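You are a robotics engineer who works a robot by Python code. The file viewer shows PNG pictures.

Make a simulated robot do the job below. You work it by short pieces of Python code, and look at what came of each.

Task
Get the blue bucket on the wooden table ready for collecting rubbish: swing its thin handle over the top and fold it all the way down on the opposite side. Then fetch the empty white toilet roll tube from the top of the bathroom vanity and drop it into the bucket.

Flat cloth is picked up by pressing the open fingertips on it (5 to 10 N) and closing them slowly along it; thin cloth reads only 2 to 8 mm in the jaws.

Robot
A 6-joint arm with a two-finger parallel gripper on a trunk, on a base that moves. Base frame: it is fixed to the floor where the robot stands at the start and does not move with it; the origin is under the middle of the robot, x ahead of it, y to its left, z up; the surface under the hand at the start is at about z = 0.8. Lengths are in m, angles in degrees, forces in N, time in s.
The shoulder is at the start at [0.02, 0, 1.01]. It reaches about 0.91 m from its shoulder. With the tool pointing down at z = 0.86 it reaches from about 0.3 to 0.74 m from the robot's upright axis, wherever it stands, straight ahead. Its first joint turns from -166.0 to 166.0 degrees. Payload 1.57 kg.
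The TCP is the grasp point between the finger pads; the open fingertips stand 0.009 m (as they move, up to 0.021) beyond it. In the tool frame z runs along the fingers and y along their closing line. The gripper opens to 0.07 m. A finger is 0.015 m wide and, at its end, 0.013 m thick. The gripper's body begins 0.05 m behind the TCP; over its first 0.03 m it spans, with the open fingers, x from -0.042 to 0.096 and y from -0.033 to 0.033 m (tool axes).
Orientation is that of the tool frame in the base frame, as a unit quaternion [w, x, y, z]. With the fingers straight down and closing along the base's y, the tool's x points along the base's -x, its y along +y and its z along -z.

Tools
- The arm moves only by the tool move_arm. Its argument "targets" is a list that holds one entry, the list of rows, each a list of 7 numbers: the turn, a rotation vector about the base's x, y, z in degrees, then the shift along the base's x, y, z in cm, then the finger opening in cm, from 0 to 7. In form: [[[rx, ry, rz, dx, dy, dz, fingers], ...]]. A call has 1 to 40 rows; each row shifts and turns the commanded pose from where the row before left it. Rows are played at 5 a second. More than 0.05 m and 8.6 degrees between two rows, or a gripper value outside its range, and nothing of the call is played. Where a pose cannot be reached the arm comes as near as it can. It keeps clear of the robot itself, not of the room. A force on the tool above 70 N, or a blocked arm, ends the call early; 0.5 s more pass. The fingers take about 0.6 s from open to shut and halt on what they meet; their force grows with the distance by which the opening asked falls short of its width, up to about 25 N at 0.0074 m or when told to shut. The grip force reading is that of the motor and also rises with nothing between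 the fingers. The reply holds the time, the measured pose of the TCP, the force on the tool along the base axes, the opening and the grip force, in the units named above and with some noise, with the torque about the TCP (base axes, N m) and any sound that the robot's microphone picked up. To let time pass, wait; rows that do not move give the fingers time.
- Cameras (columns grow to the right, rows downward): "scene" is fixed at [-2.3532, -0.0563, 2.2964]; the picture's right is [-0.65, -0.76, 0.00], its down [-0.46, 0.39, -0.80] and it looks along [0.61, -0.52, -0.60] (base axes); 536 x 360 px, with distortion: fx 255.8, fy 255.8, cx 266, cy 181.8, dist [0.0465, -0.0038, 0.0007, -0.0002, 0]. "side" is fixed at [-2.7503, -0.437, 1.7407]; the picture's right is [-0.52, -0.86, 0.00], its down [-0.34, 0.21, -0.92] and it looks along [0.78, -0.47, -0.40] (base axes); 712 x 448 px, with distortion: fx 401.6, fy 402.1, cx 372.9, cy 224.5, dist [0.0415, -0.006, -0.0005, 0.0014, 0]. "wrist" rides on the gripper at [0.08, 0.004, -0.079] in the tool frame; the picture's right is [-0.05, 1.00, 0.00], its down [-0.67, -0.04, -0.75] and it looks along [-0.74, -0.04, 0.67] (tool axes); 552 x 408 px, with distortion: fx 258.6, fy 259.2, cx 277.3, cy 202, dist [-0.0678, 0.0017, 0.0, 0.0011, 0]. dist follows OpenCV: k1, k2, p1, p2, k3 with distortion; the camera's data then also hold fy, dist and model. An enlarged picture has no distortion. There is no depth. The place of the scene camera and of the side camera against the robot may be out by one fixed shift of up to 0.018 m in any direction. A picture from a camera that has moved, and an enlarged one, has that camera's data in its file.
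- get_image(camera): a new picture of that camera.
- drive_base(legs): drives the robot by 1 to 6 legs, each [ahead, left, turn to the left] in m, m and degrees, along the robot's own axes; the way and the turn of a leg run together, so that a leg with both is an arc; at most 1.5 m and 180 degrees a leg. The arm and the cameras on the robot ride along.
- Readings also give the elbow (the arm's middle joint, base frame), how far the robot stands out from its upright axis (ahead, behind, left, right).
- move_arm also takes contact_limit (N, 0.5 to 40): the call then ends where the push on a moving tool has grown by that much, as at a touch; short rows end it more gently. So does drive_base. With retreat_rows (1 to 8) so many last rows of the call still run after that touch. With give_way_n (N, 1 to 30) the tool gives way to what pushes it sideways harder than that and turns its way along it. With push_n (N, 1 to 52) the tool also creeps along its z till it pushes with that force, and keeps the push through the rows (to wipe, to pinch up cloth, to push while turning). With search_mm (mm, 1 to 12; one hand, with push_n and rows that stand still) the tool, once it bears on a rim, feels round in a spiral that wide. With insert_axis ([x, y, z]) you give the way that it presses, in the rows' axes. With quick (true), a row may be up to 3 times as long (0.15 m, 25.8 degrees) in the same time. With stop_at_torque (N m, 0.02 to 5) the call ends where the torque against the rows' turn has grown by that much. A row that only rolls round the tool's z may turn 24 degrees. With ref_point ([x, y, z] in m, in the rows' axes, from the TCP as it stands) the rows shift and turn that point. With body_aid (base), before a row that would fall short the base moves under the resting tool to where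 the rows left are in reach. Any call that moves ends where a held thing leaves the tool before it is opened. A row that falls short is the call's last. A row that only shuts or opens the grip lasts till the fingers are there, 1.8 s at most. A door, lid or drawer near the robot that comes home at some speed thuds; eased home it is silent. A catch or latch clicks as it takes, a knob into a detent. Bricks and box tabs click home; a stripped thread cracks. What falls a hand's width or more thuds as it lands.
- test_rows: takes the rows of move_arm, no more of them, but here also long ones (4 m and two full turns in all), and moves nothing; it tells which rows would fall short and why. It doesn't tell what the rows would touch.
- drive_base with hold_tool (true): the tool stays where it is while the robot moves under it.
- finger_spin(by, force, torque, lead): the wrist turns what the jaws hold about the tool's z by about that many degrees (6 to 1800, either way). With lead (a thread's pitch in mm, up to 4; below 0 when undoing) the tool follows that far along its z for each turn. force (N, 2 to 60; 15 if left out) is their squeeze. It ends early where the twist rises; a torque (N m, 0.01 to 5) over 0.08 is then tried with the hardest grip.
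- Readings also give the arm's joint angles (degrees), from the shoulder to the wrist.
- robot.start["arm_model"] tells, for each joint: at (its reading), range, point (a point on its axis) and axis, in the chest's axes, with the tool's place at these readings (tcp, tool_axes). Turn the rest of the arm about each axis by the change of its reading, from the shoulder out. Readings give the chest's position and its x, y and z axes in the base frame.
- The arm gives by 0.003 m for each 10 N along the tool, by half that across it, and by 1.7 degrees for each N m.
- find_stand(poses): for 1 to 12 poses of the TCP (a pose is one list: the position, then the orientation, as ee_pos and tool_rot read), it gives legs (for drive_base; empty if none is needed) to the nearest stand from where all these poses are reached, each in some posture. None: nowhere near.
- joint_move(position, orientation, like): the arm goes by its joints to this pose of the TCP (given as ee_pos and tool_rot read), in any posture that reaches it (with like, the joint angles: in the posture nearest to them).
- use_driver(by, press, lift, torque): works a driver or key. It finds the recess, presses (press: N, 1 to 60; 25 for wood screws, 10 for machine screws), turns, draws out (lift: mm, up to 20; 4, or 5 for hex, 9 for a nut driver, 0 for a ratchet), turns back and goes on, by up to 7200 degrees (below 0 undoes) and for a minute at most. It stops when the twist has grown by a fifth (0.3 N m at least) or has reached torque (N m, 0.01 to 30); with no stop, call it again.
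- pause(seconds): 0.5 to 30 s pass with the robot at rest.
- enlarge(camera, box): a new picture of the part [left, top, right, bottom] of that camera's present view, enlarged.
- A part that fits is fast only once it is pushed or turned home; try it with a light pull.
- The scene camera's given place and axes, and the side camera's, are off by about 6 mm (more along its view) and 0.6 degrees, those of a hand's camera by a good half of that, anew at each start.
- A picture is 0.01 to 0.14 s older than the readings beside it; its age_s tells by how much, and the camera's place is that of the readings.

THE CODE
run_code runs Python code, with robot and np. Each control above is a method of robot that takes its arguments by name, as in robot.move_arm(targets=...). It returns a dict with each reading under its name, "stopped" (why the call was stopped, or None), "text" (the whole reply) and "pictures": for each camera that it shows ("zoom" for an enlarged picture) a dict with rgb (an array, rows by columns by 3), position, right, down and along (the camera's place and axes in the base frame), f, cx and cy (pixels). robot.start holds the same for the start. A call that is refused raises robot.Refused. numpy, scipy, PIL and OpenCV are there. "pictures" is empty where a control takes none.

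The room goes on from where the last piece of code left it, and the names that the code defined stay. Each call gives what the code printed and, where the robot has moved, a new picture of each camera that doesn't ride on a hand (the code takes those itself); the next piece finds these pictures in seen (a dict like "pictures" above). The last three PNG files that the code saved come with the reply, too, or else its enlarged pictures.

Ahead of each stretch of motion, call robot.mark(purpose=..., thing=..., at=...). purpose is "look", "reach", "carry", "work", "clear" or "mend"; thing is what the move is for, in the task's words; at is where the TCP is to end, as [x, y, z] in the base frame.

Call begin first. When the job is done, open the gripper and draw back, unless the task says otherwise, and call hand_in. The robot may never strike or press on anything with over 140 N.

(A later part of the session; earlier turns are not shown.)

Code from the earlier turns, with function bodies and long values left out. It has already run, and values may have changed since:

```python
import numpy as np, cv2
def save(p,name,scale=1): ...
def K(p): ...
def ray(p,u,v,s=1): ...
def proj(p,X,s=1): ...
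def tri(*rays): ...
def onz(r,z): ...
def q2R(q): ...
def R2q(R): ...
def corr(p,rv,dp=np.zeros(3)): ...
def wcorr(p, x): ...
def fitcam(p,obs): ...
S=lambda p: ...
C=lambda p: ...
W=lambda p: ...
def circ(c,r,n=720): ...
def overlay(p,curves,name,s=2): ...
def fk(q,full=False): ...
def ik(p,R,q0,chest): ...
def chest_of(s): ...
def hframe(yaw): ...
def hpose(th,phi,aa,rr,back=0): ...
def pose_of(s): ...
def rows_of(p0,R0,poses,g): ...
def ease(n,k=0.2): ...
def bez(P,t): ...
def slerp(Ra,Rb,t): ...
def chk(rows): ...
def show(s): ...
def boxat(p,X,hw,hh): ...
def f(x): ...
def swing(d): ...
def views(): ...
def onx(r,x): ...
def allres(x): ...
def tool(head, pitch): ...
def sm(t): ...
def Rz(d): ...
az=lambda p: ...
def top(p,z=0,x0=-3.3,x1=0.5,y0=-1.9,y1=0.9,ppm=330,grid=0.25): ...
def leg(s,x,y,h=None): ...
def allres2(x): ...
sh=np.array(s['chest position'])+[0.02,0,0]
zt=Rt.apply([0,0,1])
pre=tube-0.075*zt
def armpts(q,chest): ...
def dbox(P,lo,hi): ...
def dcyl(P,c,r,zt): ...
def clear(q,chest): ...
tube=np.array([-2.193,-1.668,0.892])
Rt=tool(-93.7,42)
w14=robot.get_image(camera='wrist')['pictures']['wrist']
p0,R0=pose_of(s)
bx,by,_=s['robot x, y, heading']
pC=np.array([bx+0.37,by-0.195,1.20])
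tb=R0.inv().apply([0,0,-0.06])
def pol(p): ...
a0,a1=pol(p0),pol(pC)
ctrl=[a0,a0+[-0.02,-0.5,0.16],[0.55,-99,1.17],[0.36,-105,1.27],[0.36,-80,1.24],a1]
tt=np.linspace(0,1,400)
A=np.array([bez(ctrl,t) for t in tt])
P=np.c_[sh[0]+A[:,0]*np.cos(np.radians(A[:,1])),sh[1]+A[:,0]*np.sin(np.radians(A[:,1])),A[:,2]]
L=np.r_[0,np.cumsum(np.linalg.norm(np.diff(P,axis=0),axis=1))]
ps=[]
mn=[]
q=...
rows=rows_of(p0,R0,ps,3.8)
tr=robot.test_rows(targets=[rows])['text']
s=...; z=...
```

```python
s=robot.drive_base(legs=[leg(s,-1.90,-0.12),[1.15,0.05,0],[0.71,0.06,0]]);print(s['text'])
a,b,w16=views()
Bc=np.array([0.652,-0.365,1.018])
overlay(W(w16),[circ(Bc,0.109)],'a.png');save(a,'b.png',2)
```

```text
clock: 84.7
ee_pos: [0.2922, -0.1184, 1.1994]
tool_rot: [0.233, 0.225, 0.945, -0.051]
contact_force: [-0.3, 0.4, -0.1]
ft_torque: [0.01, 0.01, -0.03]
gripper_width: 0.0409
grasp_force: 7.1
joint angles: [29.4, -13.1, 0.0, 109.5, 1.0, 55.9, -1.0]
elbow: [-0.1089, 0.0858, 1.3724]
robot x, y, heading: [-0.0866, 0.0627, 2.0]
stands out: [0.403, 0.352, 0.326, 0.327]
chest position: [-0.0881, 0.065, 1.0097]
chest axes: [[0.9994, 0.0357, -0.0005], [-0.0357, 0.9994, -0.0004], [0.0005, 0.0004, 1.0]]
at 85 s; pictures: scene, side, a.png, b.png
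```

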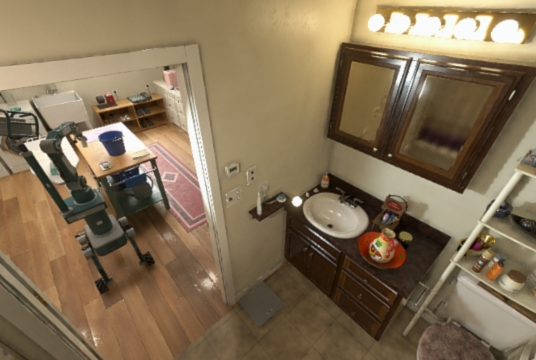

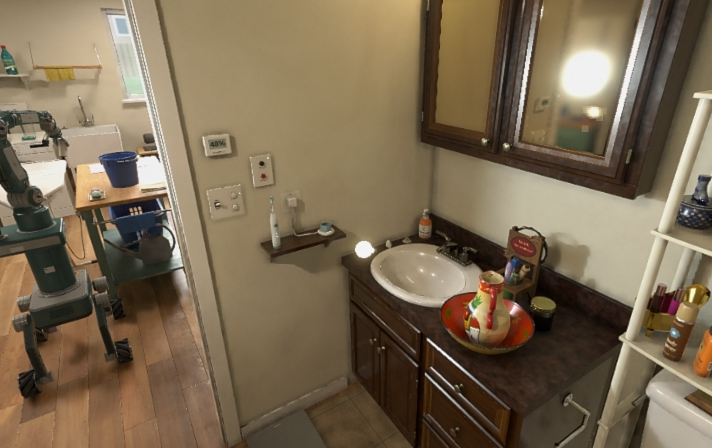

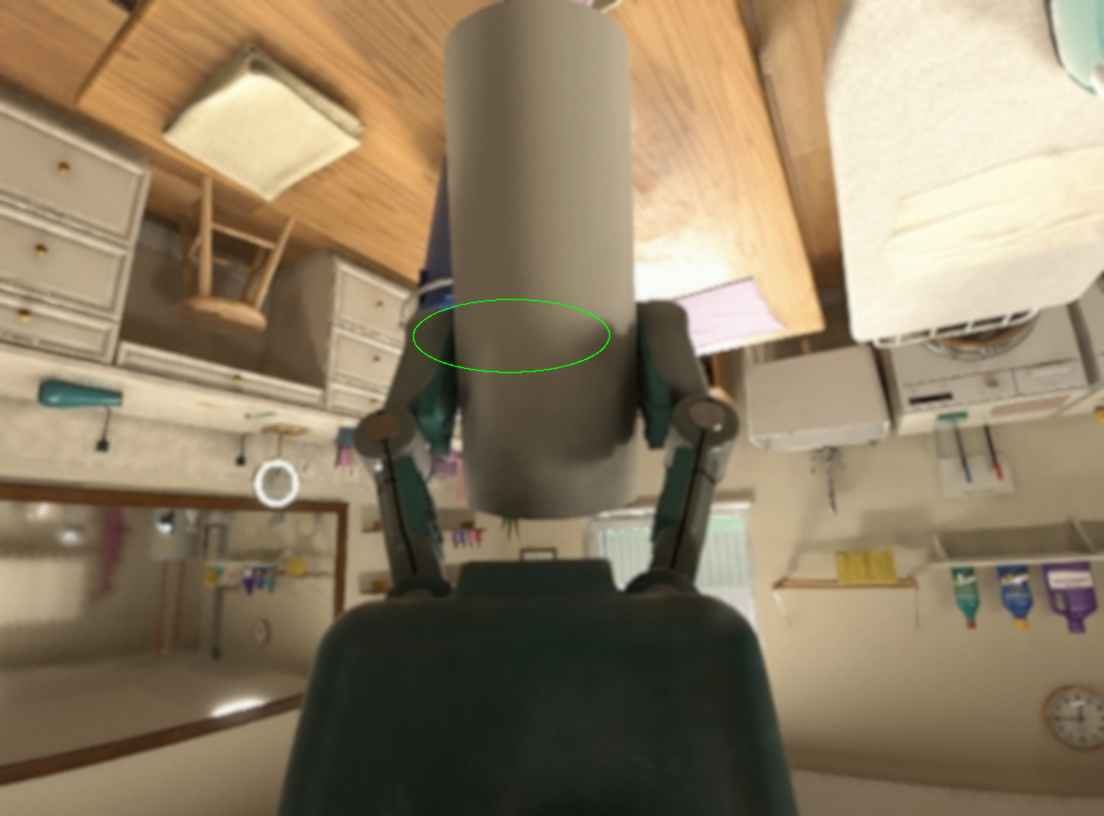

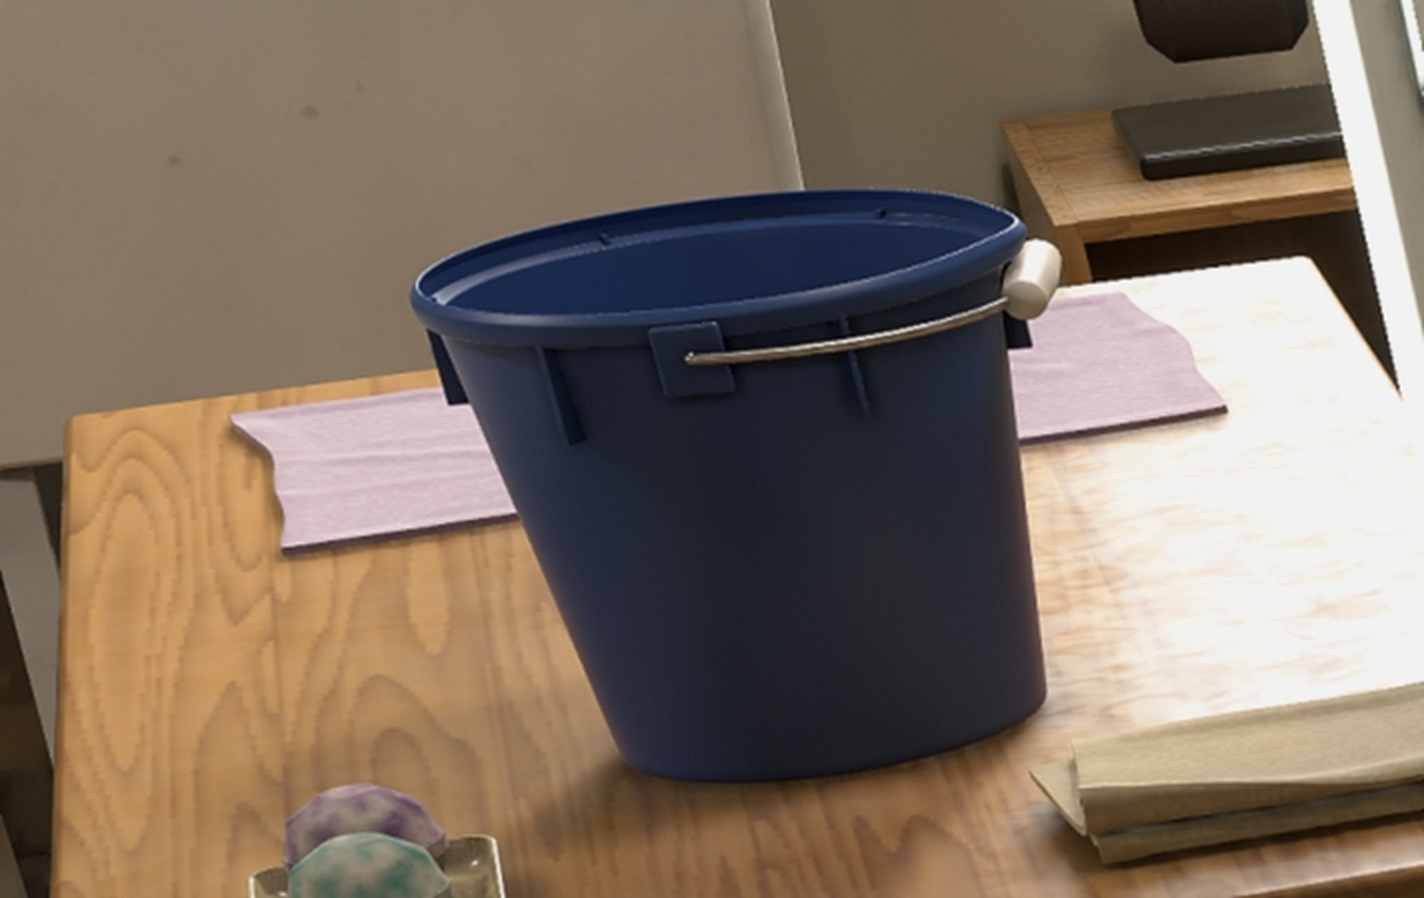

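```python
s=robot.drive_base(legs=[leg(s,-0.01,-0.04,0)]);show(s)
sh=np.array(s['chest position'])+[0.02,0,0]
p0,R0=pose_of(s)
hd=pol(Bc)[1];fw=np.array([np.cos(np.radians(hd)),np.sin(np.radians(hd)),0])
pD=np.array([*Bc[:2],1.01]);RD=tool(hd,74)
print(pol(Bc))
ctrl=[p0,pD-0.12*fw+[0,0,0.17],pD+[0,0,0.15],pD]
ps=[(bez(ctrl,t),slerp(R0,RD,t*t)) for t in ease(18,0.25)]
rimP=circ(Bc,0.113,120);q=np.array(s['joint angles']);mn=[]
for p,R in ps:
    q,e=ik(p,R,q,chest_of(s));P,r=armpts(q,chest_of(s));P=np.r_[P,[p+R.apply(tb)]];r=np.r_[r,0.027]
    mn.append((np.linalg.norm(P[:,None]-rimP[None],axis=2).min(1)-r).min());print(p,q.round(0),round(e,3),round(mn[-1],3))
rows=rows_of(p0,R0,ps,3.8);chk(rows)
tr=robot.test_rows(targets=[rows])['text'];print(tr)
if min(mn)>0.018 and 'every row' in tr and not s['stopped']:
    robot.mark(purpose='carry',thing='empty white toilet roll tube',at=[float(v) for v in pD])
    s=robot.move_arm(targets=[rows]);show(s)
a,b,w17=views();save(a,'a.png',2);save(w17,'b.png',2);save(b,'c.png',2)
```

```text
{'stopped': None, 'clock': 86.1, 'ee_pos': [0.3591, -0.227, 1.1994], 'tool_rot': [0.233, 0.238, 0.941, -0.055], 'contact_force': [-0.4, 0.2, 0.8], 'ft_torque': [0.01, -0.01, 0.03], 'gripper_width': 0.0409, 'grasp_force': 6.1, 'joint angles': [29.0, -13.4, 0.0, 109.7, 0.7, 56.0, -0.5], 'robot x, y, heading': [-0.0139, -0.0361, -0.1]}
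[  0.7251 -27.0174   1.018 ]
[ 0.3689 -0.2314  1.1984] [ 29. -12.   0. 108.   1.  55.  -0.] 0.0 0.227
[ 0.3866 -0.2394  1.1964] [ 29.  -8.   0. 106.   1.  55.  -0.] 0.0 0.209
[ 0.4116 -0.2507  1.1935] [ 28.  -4.   0. 102.   0.  55.   0.] 0.0 0.184
[ 0.4427 -0.265   1.1894] [28.  1.  0. 97.  0. 55.  0.] 0.0 0.155
[ 0.4741 -0.2795  1.1844] [28.  7.  0. 91.  0. 55.  1.] 0.0 0.126
[ 0.503  -0.293   1.1786] [28. 12.  0. 85.  0. 56.  1.] 0.0 0.102
[ 0.5296 -0.3055  1.1717] [27. 18.  0. 79. -0. 58.  1.] 0.0 0.081
[ 0.5537 -0.317   1.1635] [27. 23.  0. 72. -0. 59.  1.] 0.0 0.065
[ 0.5753 -0.3273  1.1537] [27. 28.  0. 66. -0. 61.  1.] 0.0 0.054
[ 0.5943 -0.3365  1.1421] [27. 32.  0. 61. -0. 63.  1.] 0.0 0.046
[ 0.6107 -0.3445  1.1285] [27. 37.  0. 55. -0. 65.  1.] 0.0 0.043
[ 0.6245 -0.3513  1.1126] [27. 41.  0. 50. -0. 67.  1.] 0.0 0.042
[ 0.6355 -0.3567  1.0941] [27. 45.  0. 46. -0. 68.  1.] 0.0 0.044
[ 0.6438 -0.3609  1.0729] [27. 48.  0. 44. -0. 69.  0.] 0.0 0.048
[ 0.6489 -0.3634  1.0506] [27. 51.  0. 42.  0. 69.  0.] 0.0 0.055
[ 0.6512 -0.3646  1.0317] [27. 52.  0. 42.  0. 69.  0.] 0.0 0.046
[ 0.6519 -0.3649  1.0178] [27. 53.  0. 43.  0. 68.  0.] 0.0 0.034
[ 0.652 -0.365  1.01 ] [27. 53.  0. 43.  0. 68. -0.] 0.0 0.027
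18 rows; max turn 1.3 max shift 3.49
every row is in reach
{'stopped': None, 'clock': 90.7, 'ee_pos': [0.6519, -0.3671, 1.0094], 'tool_rot': [0.136, 0.233, 0.962, -0.032], 'contact_force': [-0.4, 0.6, 0.8], 'ft_torque': [0.01, -0.02, -0.02], 'gripper_width': 0.0409, 'grasp_force': 6.5, 'joint angles': [27.3, 52.7, 0.0, 43.8, 0.1, 67.4, 0.2], 'robot x, y, heading': [-0.0138, -0.0361, -0.1]}
at 91 s; pictures: scene, side, a.png, b.png, c.png
```

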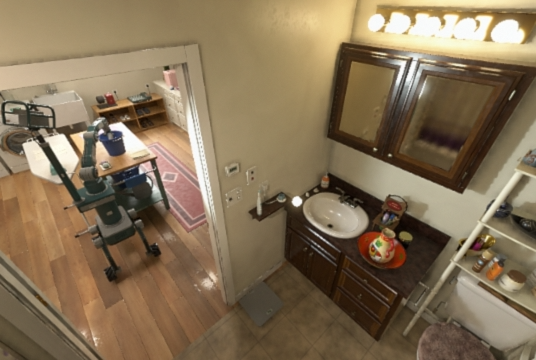

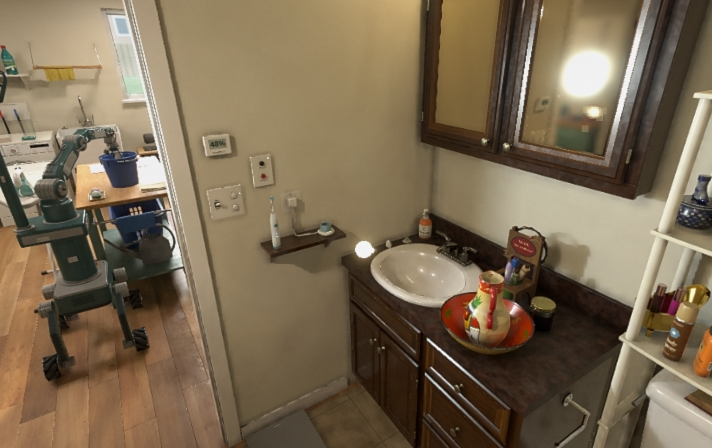

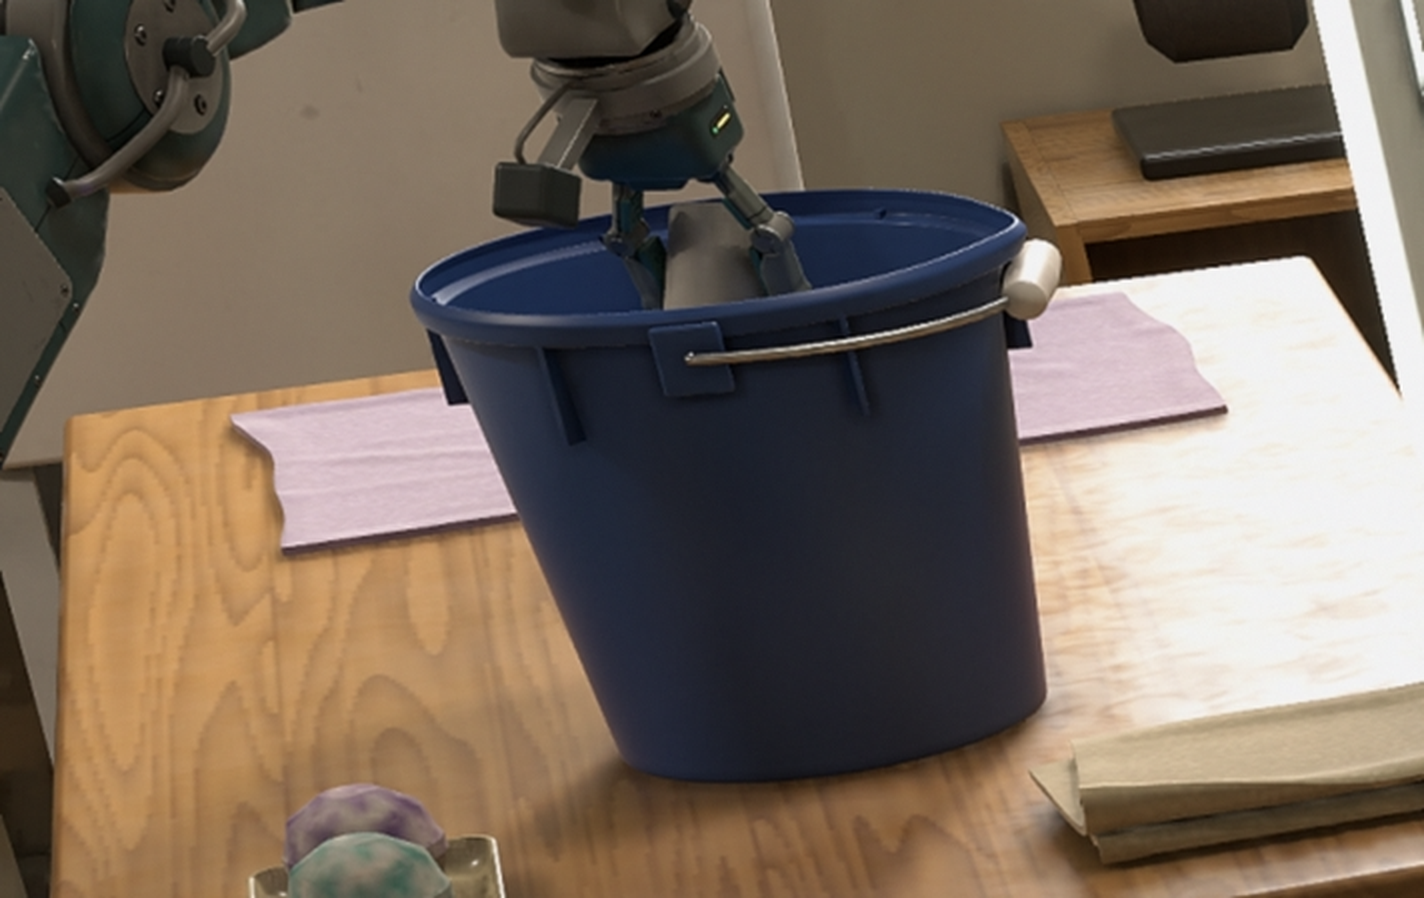

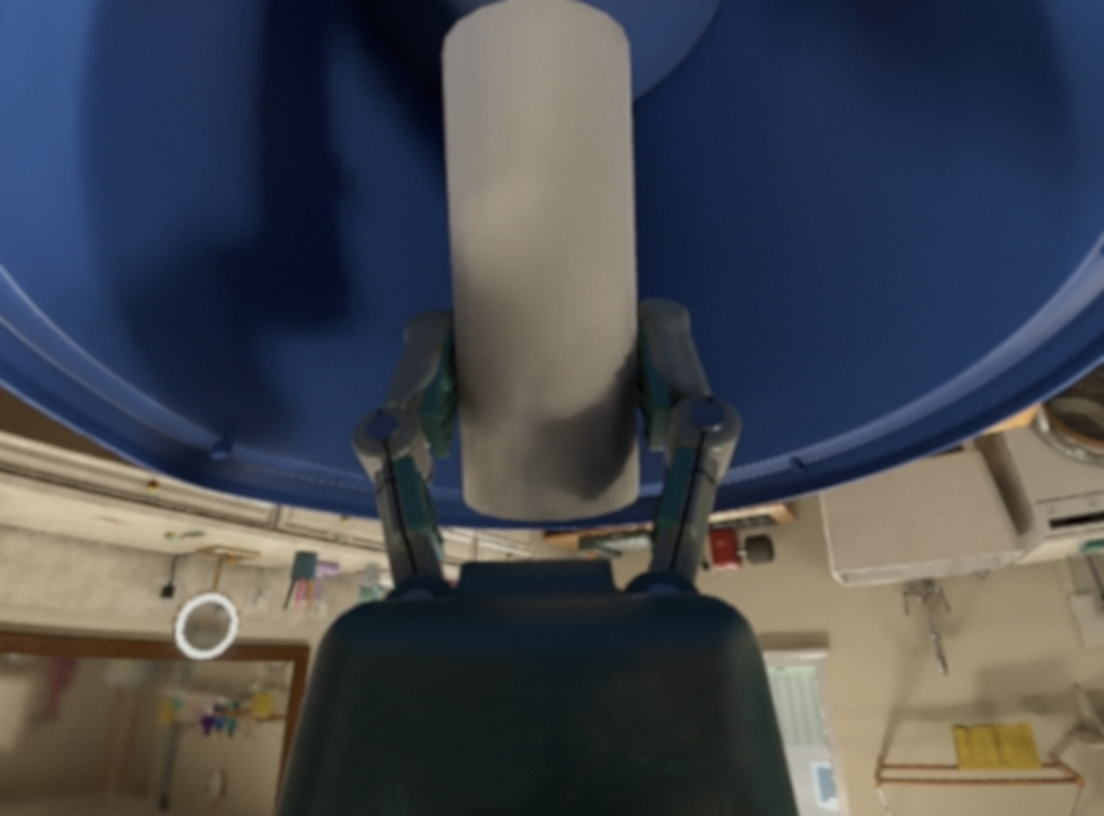

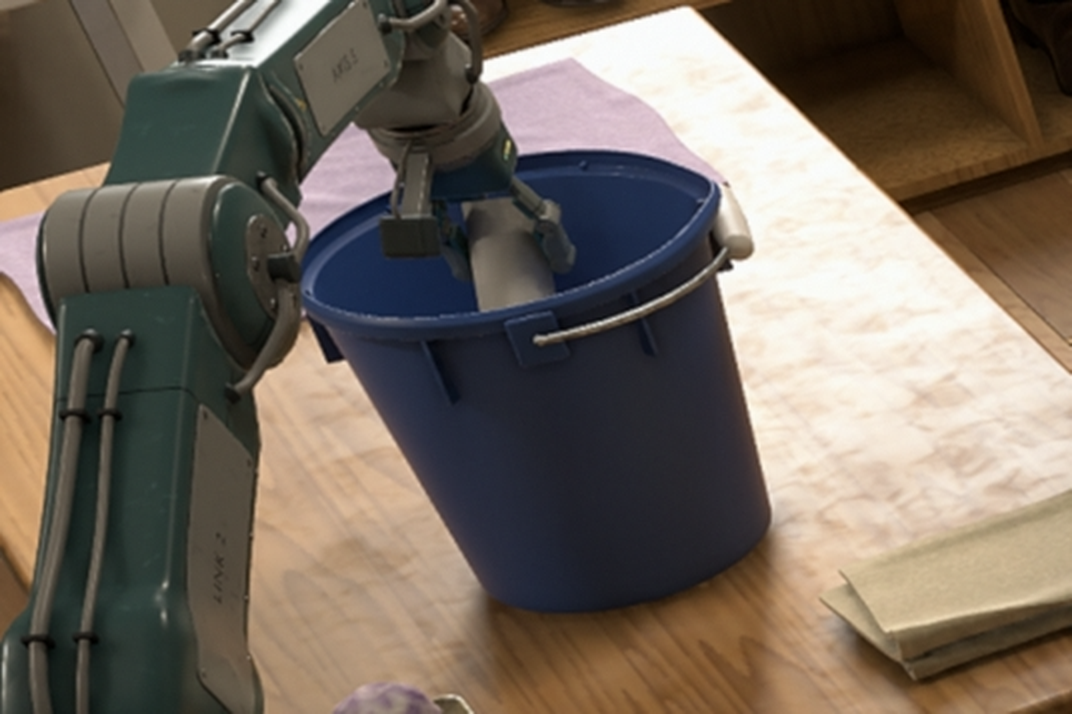

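```python
p0,R0=pose_of(s)
pE=p0-0.11*fw+[0,0,0.17];RE=tool(hd,84)
robot.mark(purpose='clear',thing='empty white toilet roll tube',at=[float(v) for v in pE])
s=robot.move_arm(targets=[[[0,0,0,0,0,0,7],[0,0,0,0,0,0,7]]]);print(s['text'])
w18=robot.get_image(camera='wrist')['pictures']['wrist']
ps=[(bez([p0,p0-0.02*fw+[0,0,0.11],pE],t),slerp(R0,RE,t)) for t in ease(10,0.3)]
rows=rows_of(p0,R0,ps,7);chk(rows)
s=robot.move_arm(targets=[rows]);show(s)
a,b,w19=views();save(w18,'a.png',2);save(w19,'b.png',2);save(a,'c.png',2)
```

```text
clock: 91.6
ee_pos: [0.6523, -0.3671, 1.0095]
tool_rot: [0.135, 0.233, 0.962, -0.031]
contact_force: [-0.1, -0.7, 0.3]
mean force: [0.17, -0.13, -0.11]
ft_torque: [0.01, 0.01, 0.01]
gripper_width: 0.0703
grasp_force: 0.1
joint angles: [27.3, 52.9, 0.0, 43.5, 0.1, 67.6, 0.2]
elbow: [0.2844, -0.1762, 1.1956]
joints allow a turn about the tool's z of: [170.0, -170.0]
robot x, y, heading: [-0.0139, -0.0361, -0.1]
stands out: [0.696, 0.374, 0.327, 0.379]
chest position: [-0.0137, -0.0367, 1.0077]
chest axes: [[1.0, 0.0035, -0.0017], [-0.0035, 1.0, 0.0006], [0.0017, -0.0006, 1.0]]
heard: thud
10 rows; max turn 1.3 max shift 2.64
{'stopped': None, 'clock': 94.3, 'ee_pos': [0.5538, -0.316, 1.1801], 'tool_rot': [0.051, 0.231, 0.972, -0.01], 'contact_force': [-1.2, 0.1, 0.6], 'ft_torque': [-0.01, -0.01, 0.01], 'gripper_width': 0.0703, 'grasp_force': 0.0, 'joint angles': [27.4, 36.5, 0.0, 44.3, 0.3, 93.1, -0.3], 'robot x, y, heading': [-0.0139, -0.0361, -0.1]}
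at 94 s; pictures: scene, side, a.png, b.png, c.png
```

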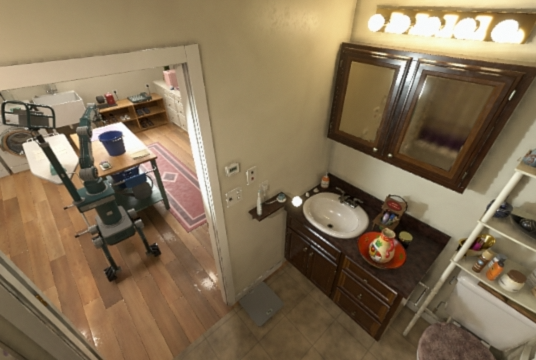

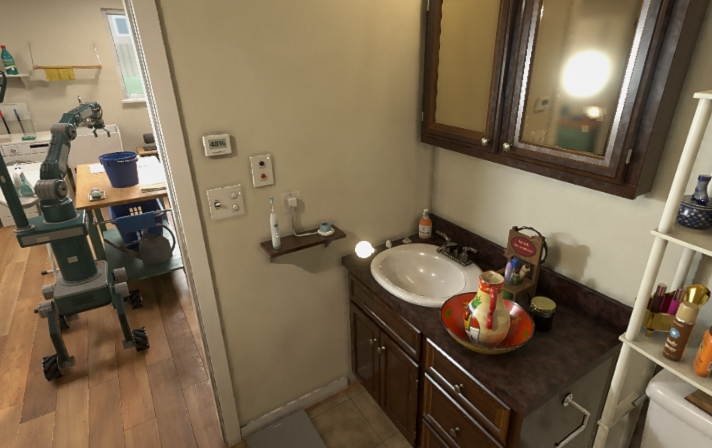

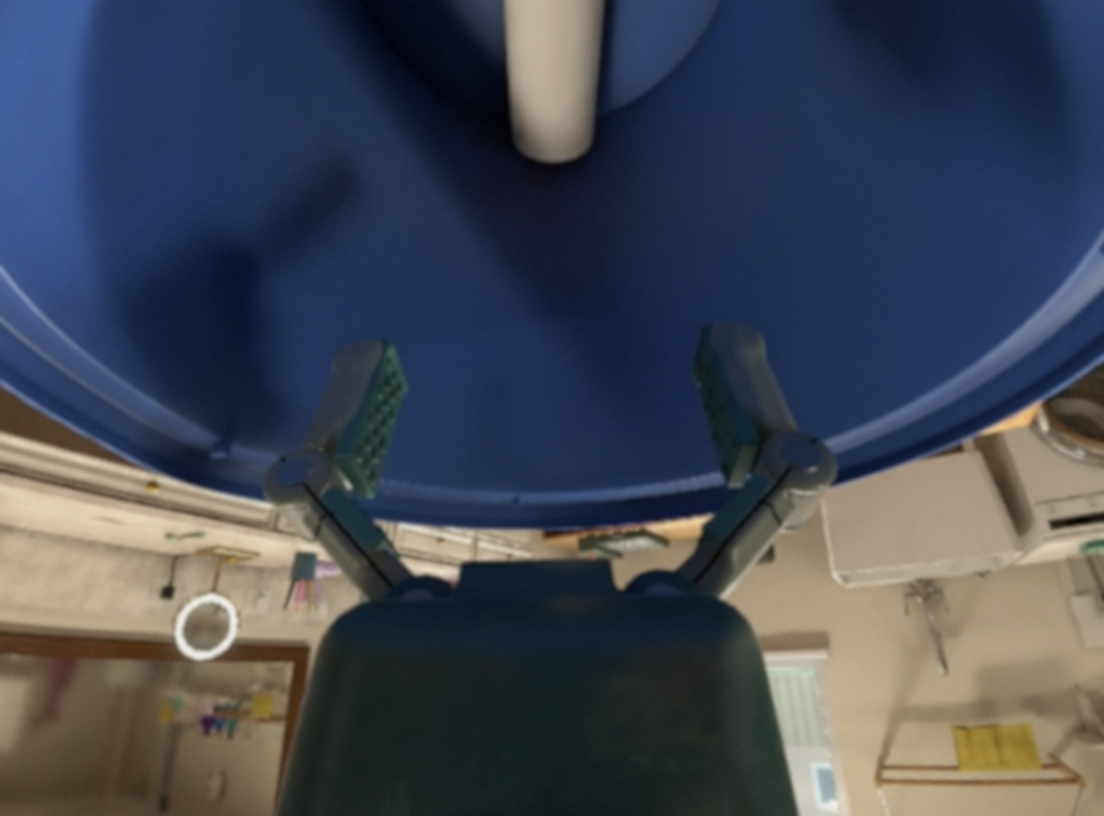

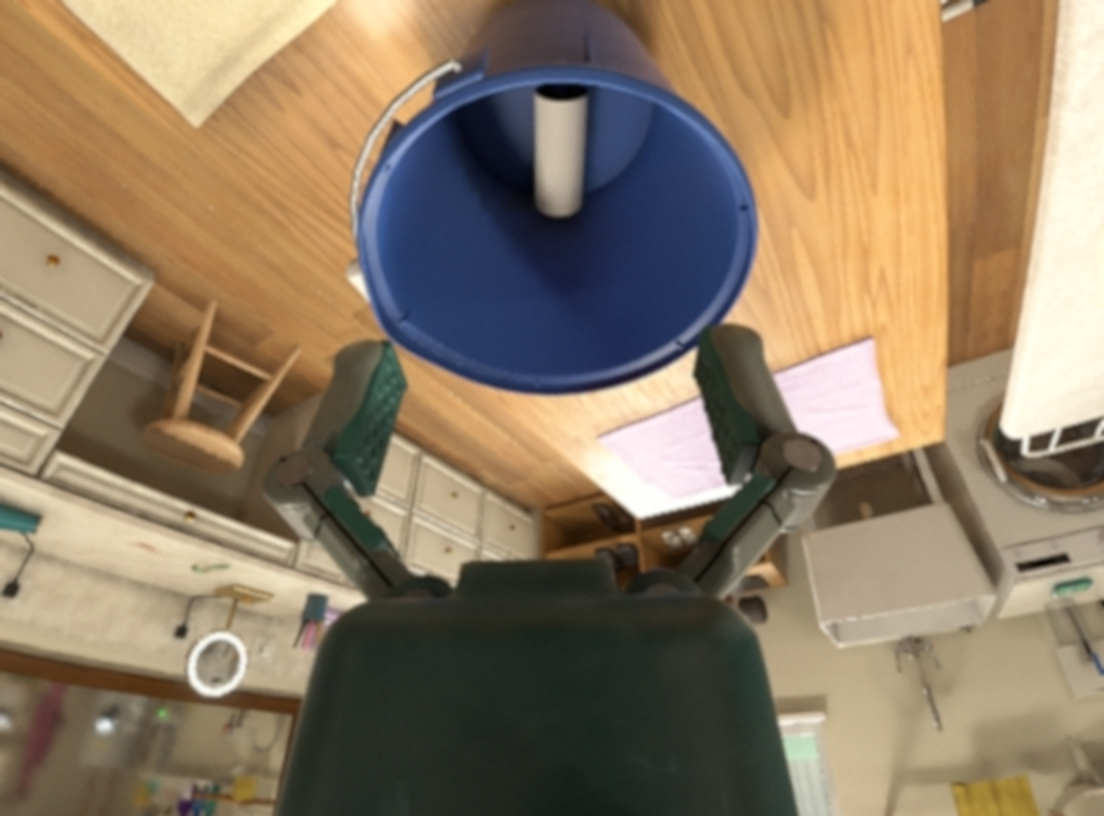

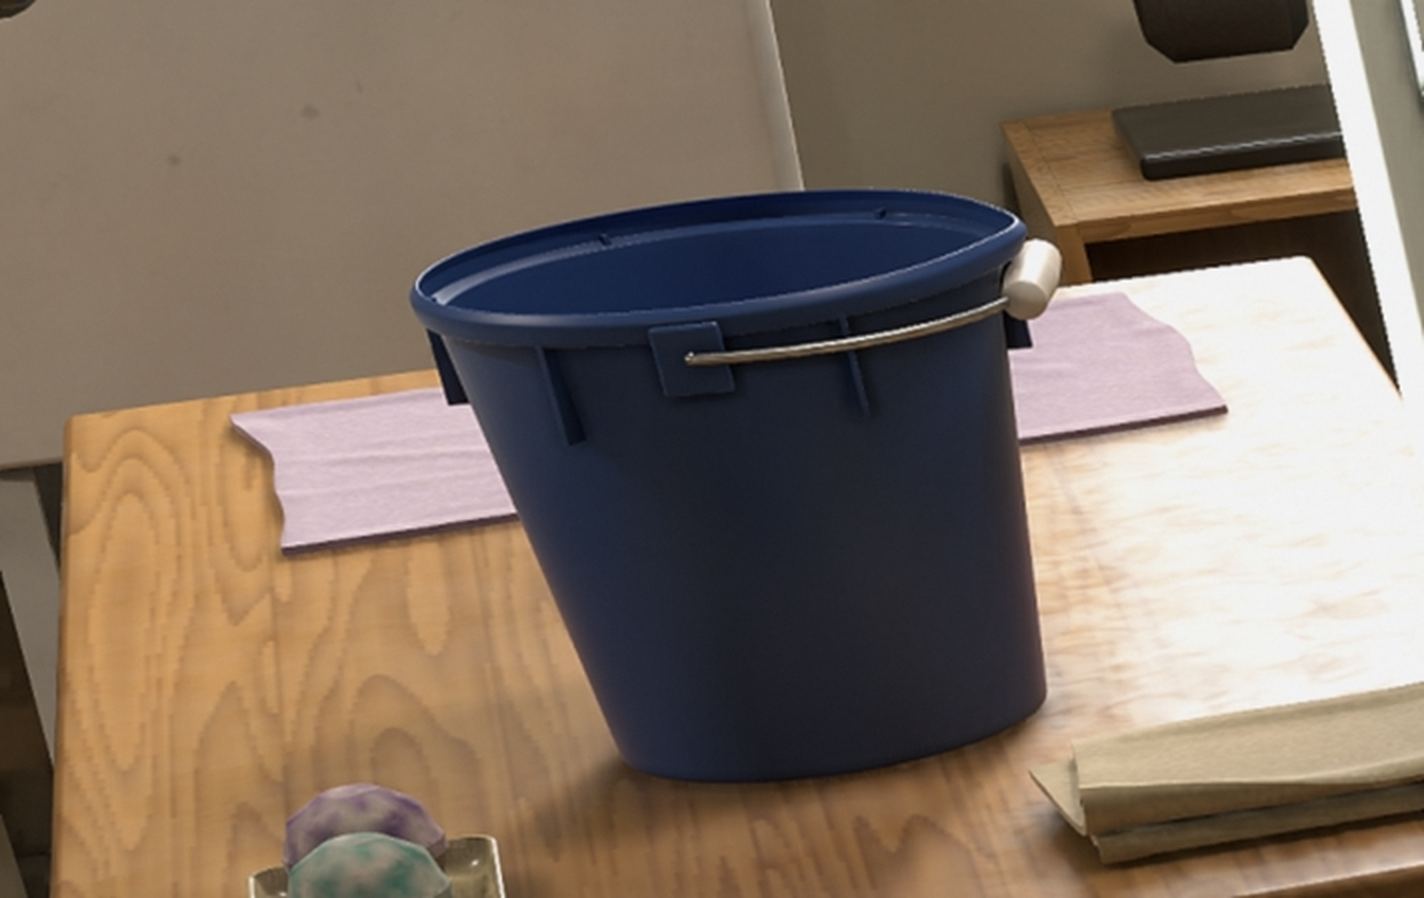

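Request:
hand_in()

```text
Handed in.
```

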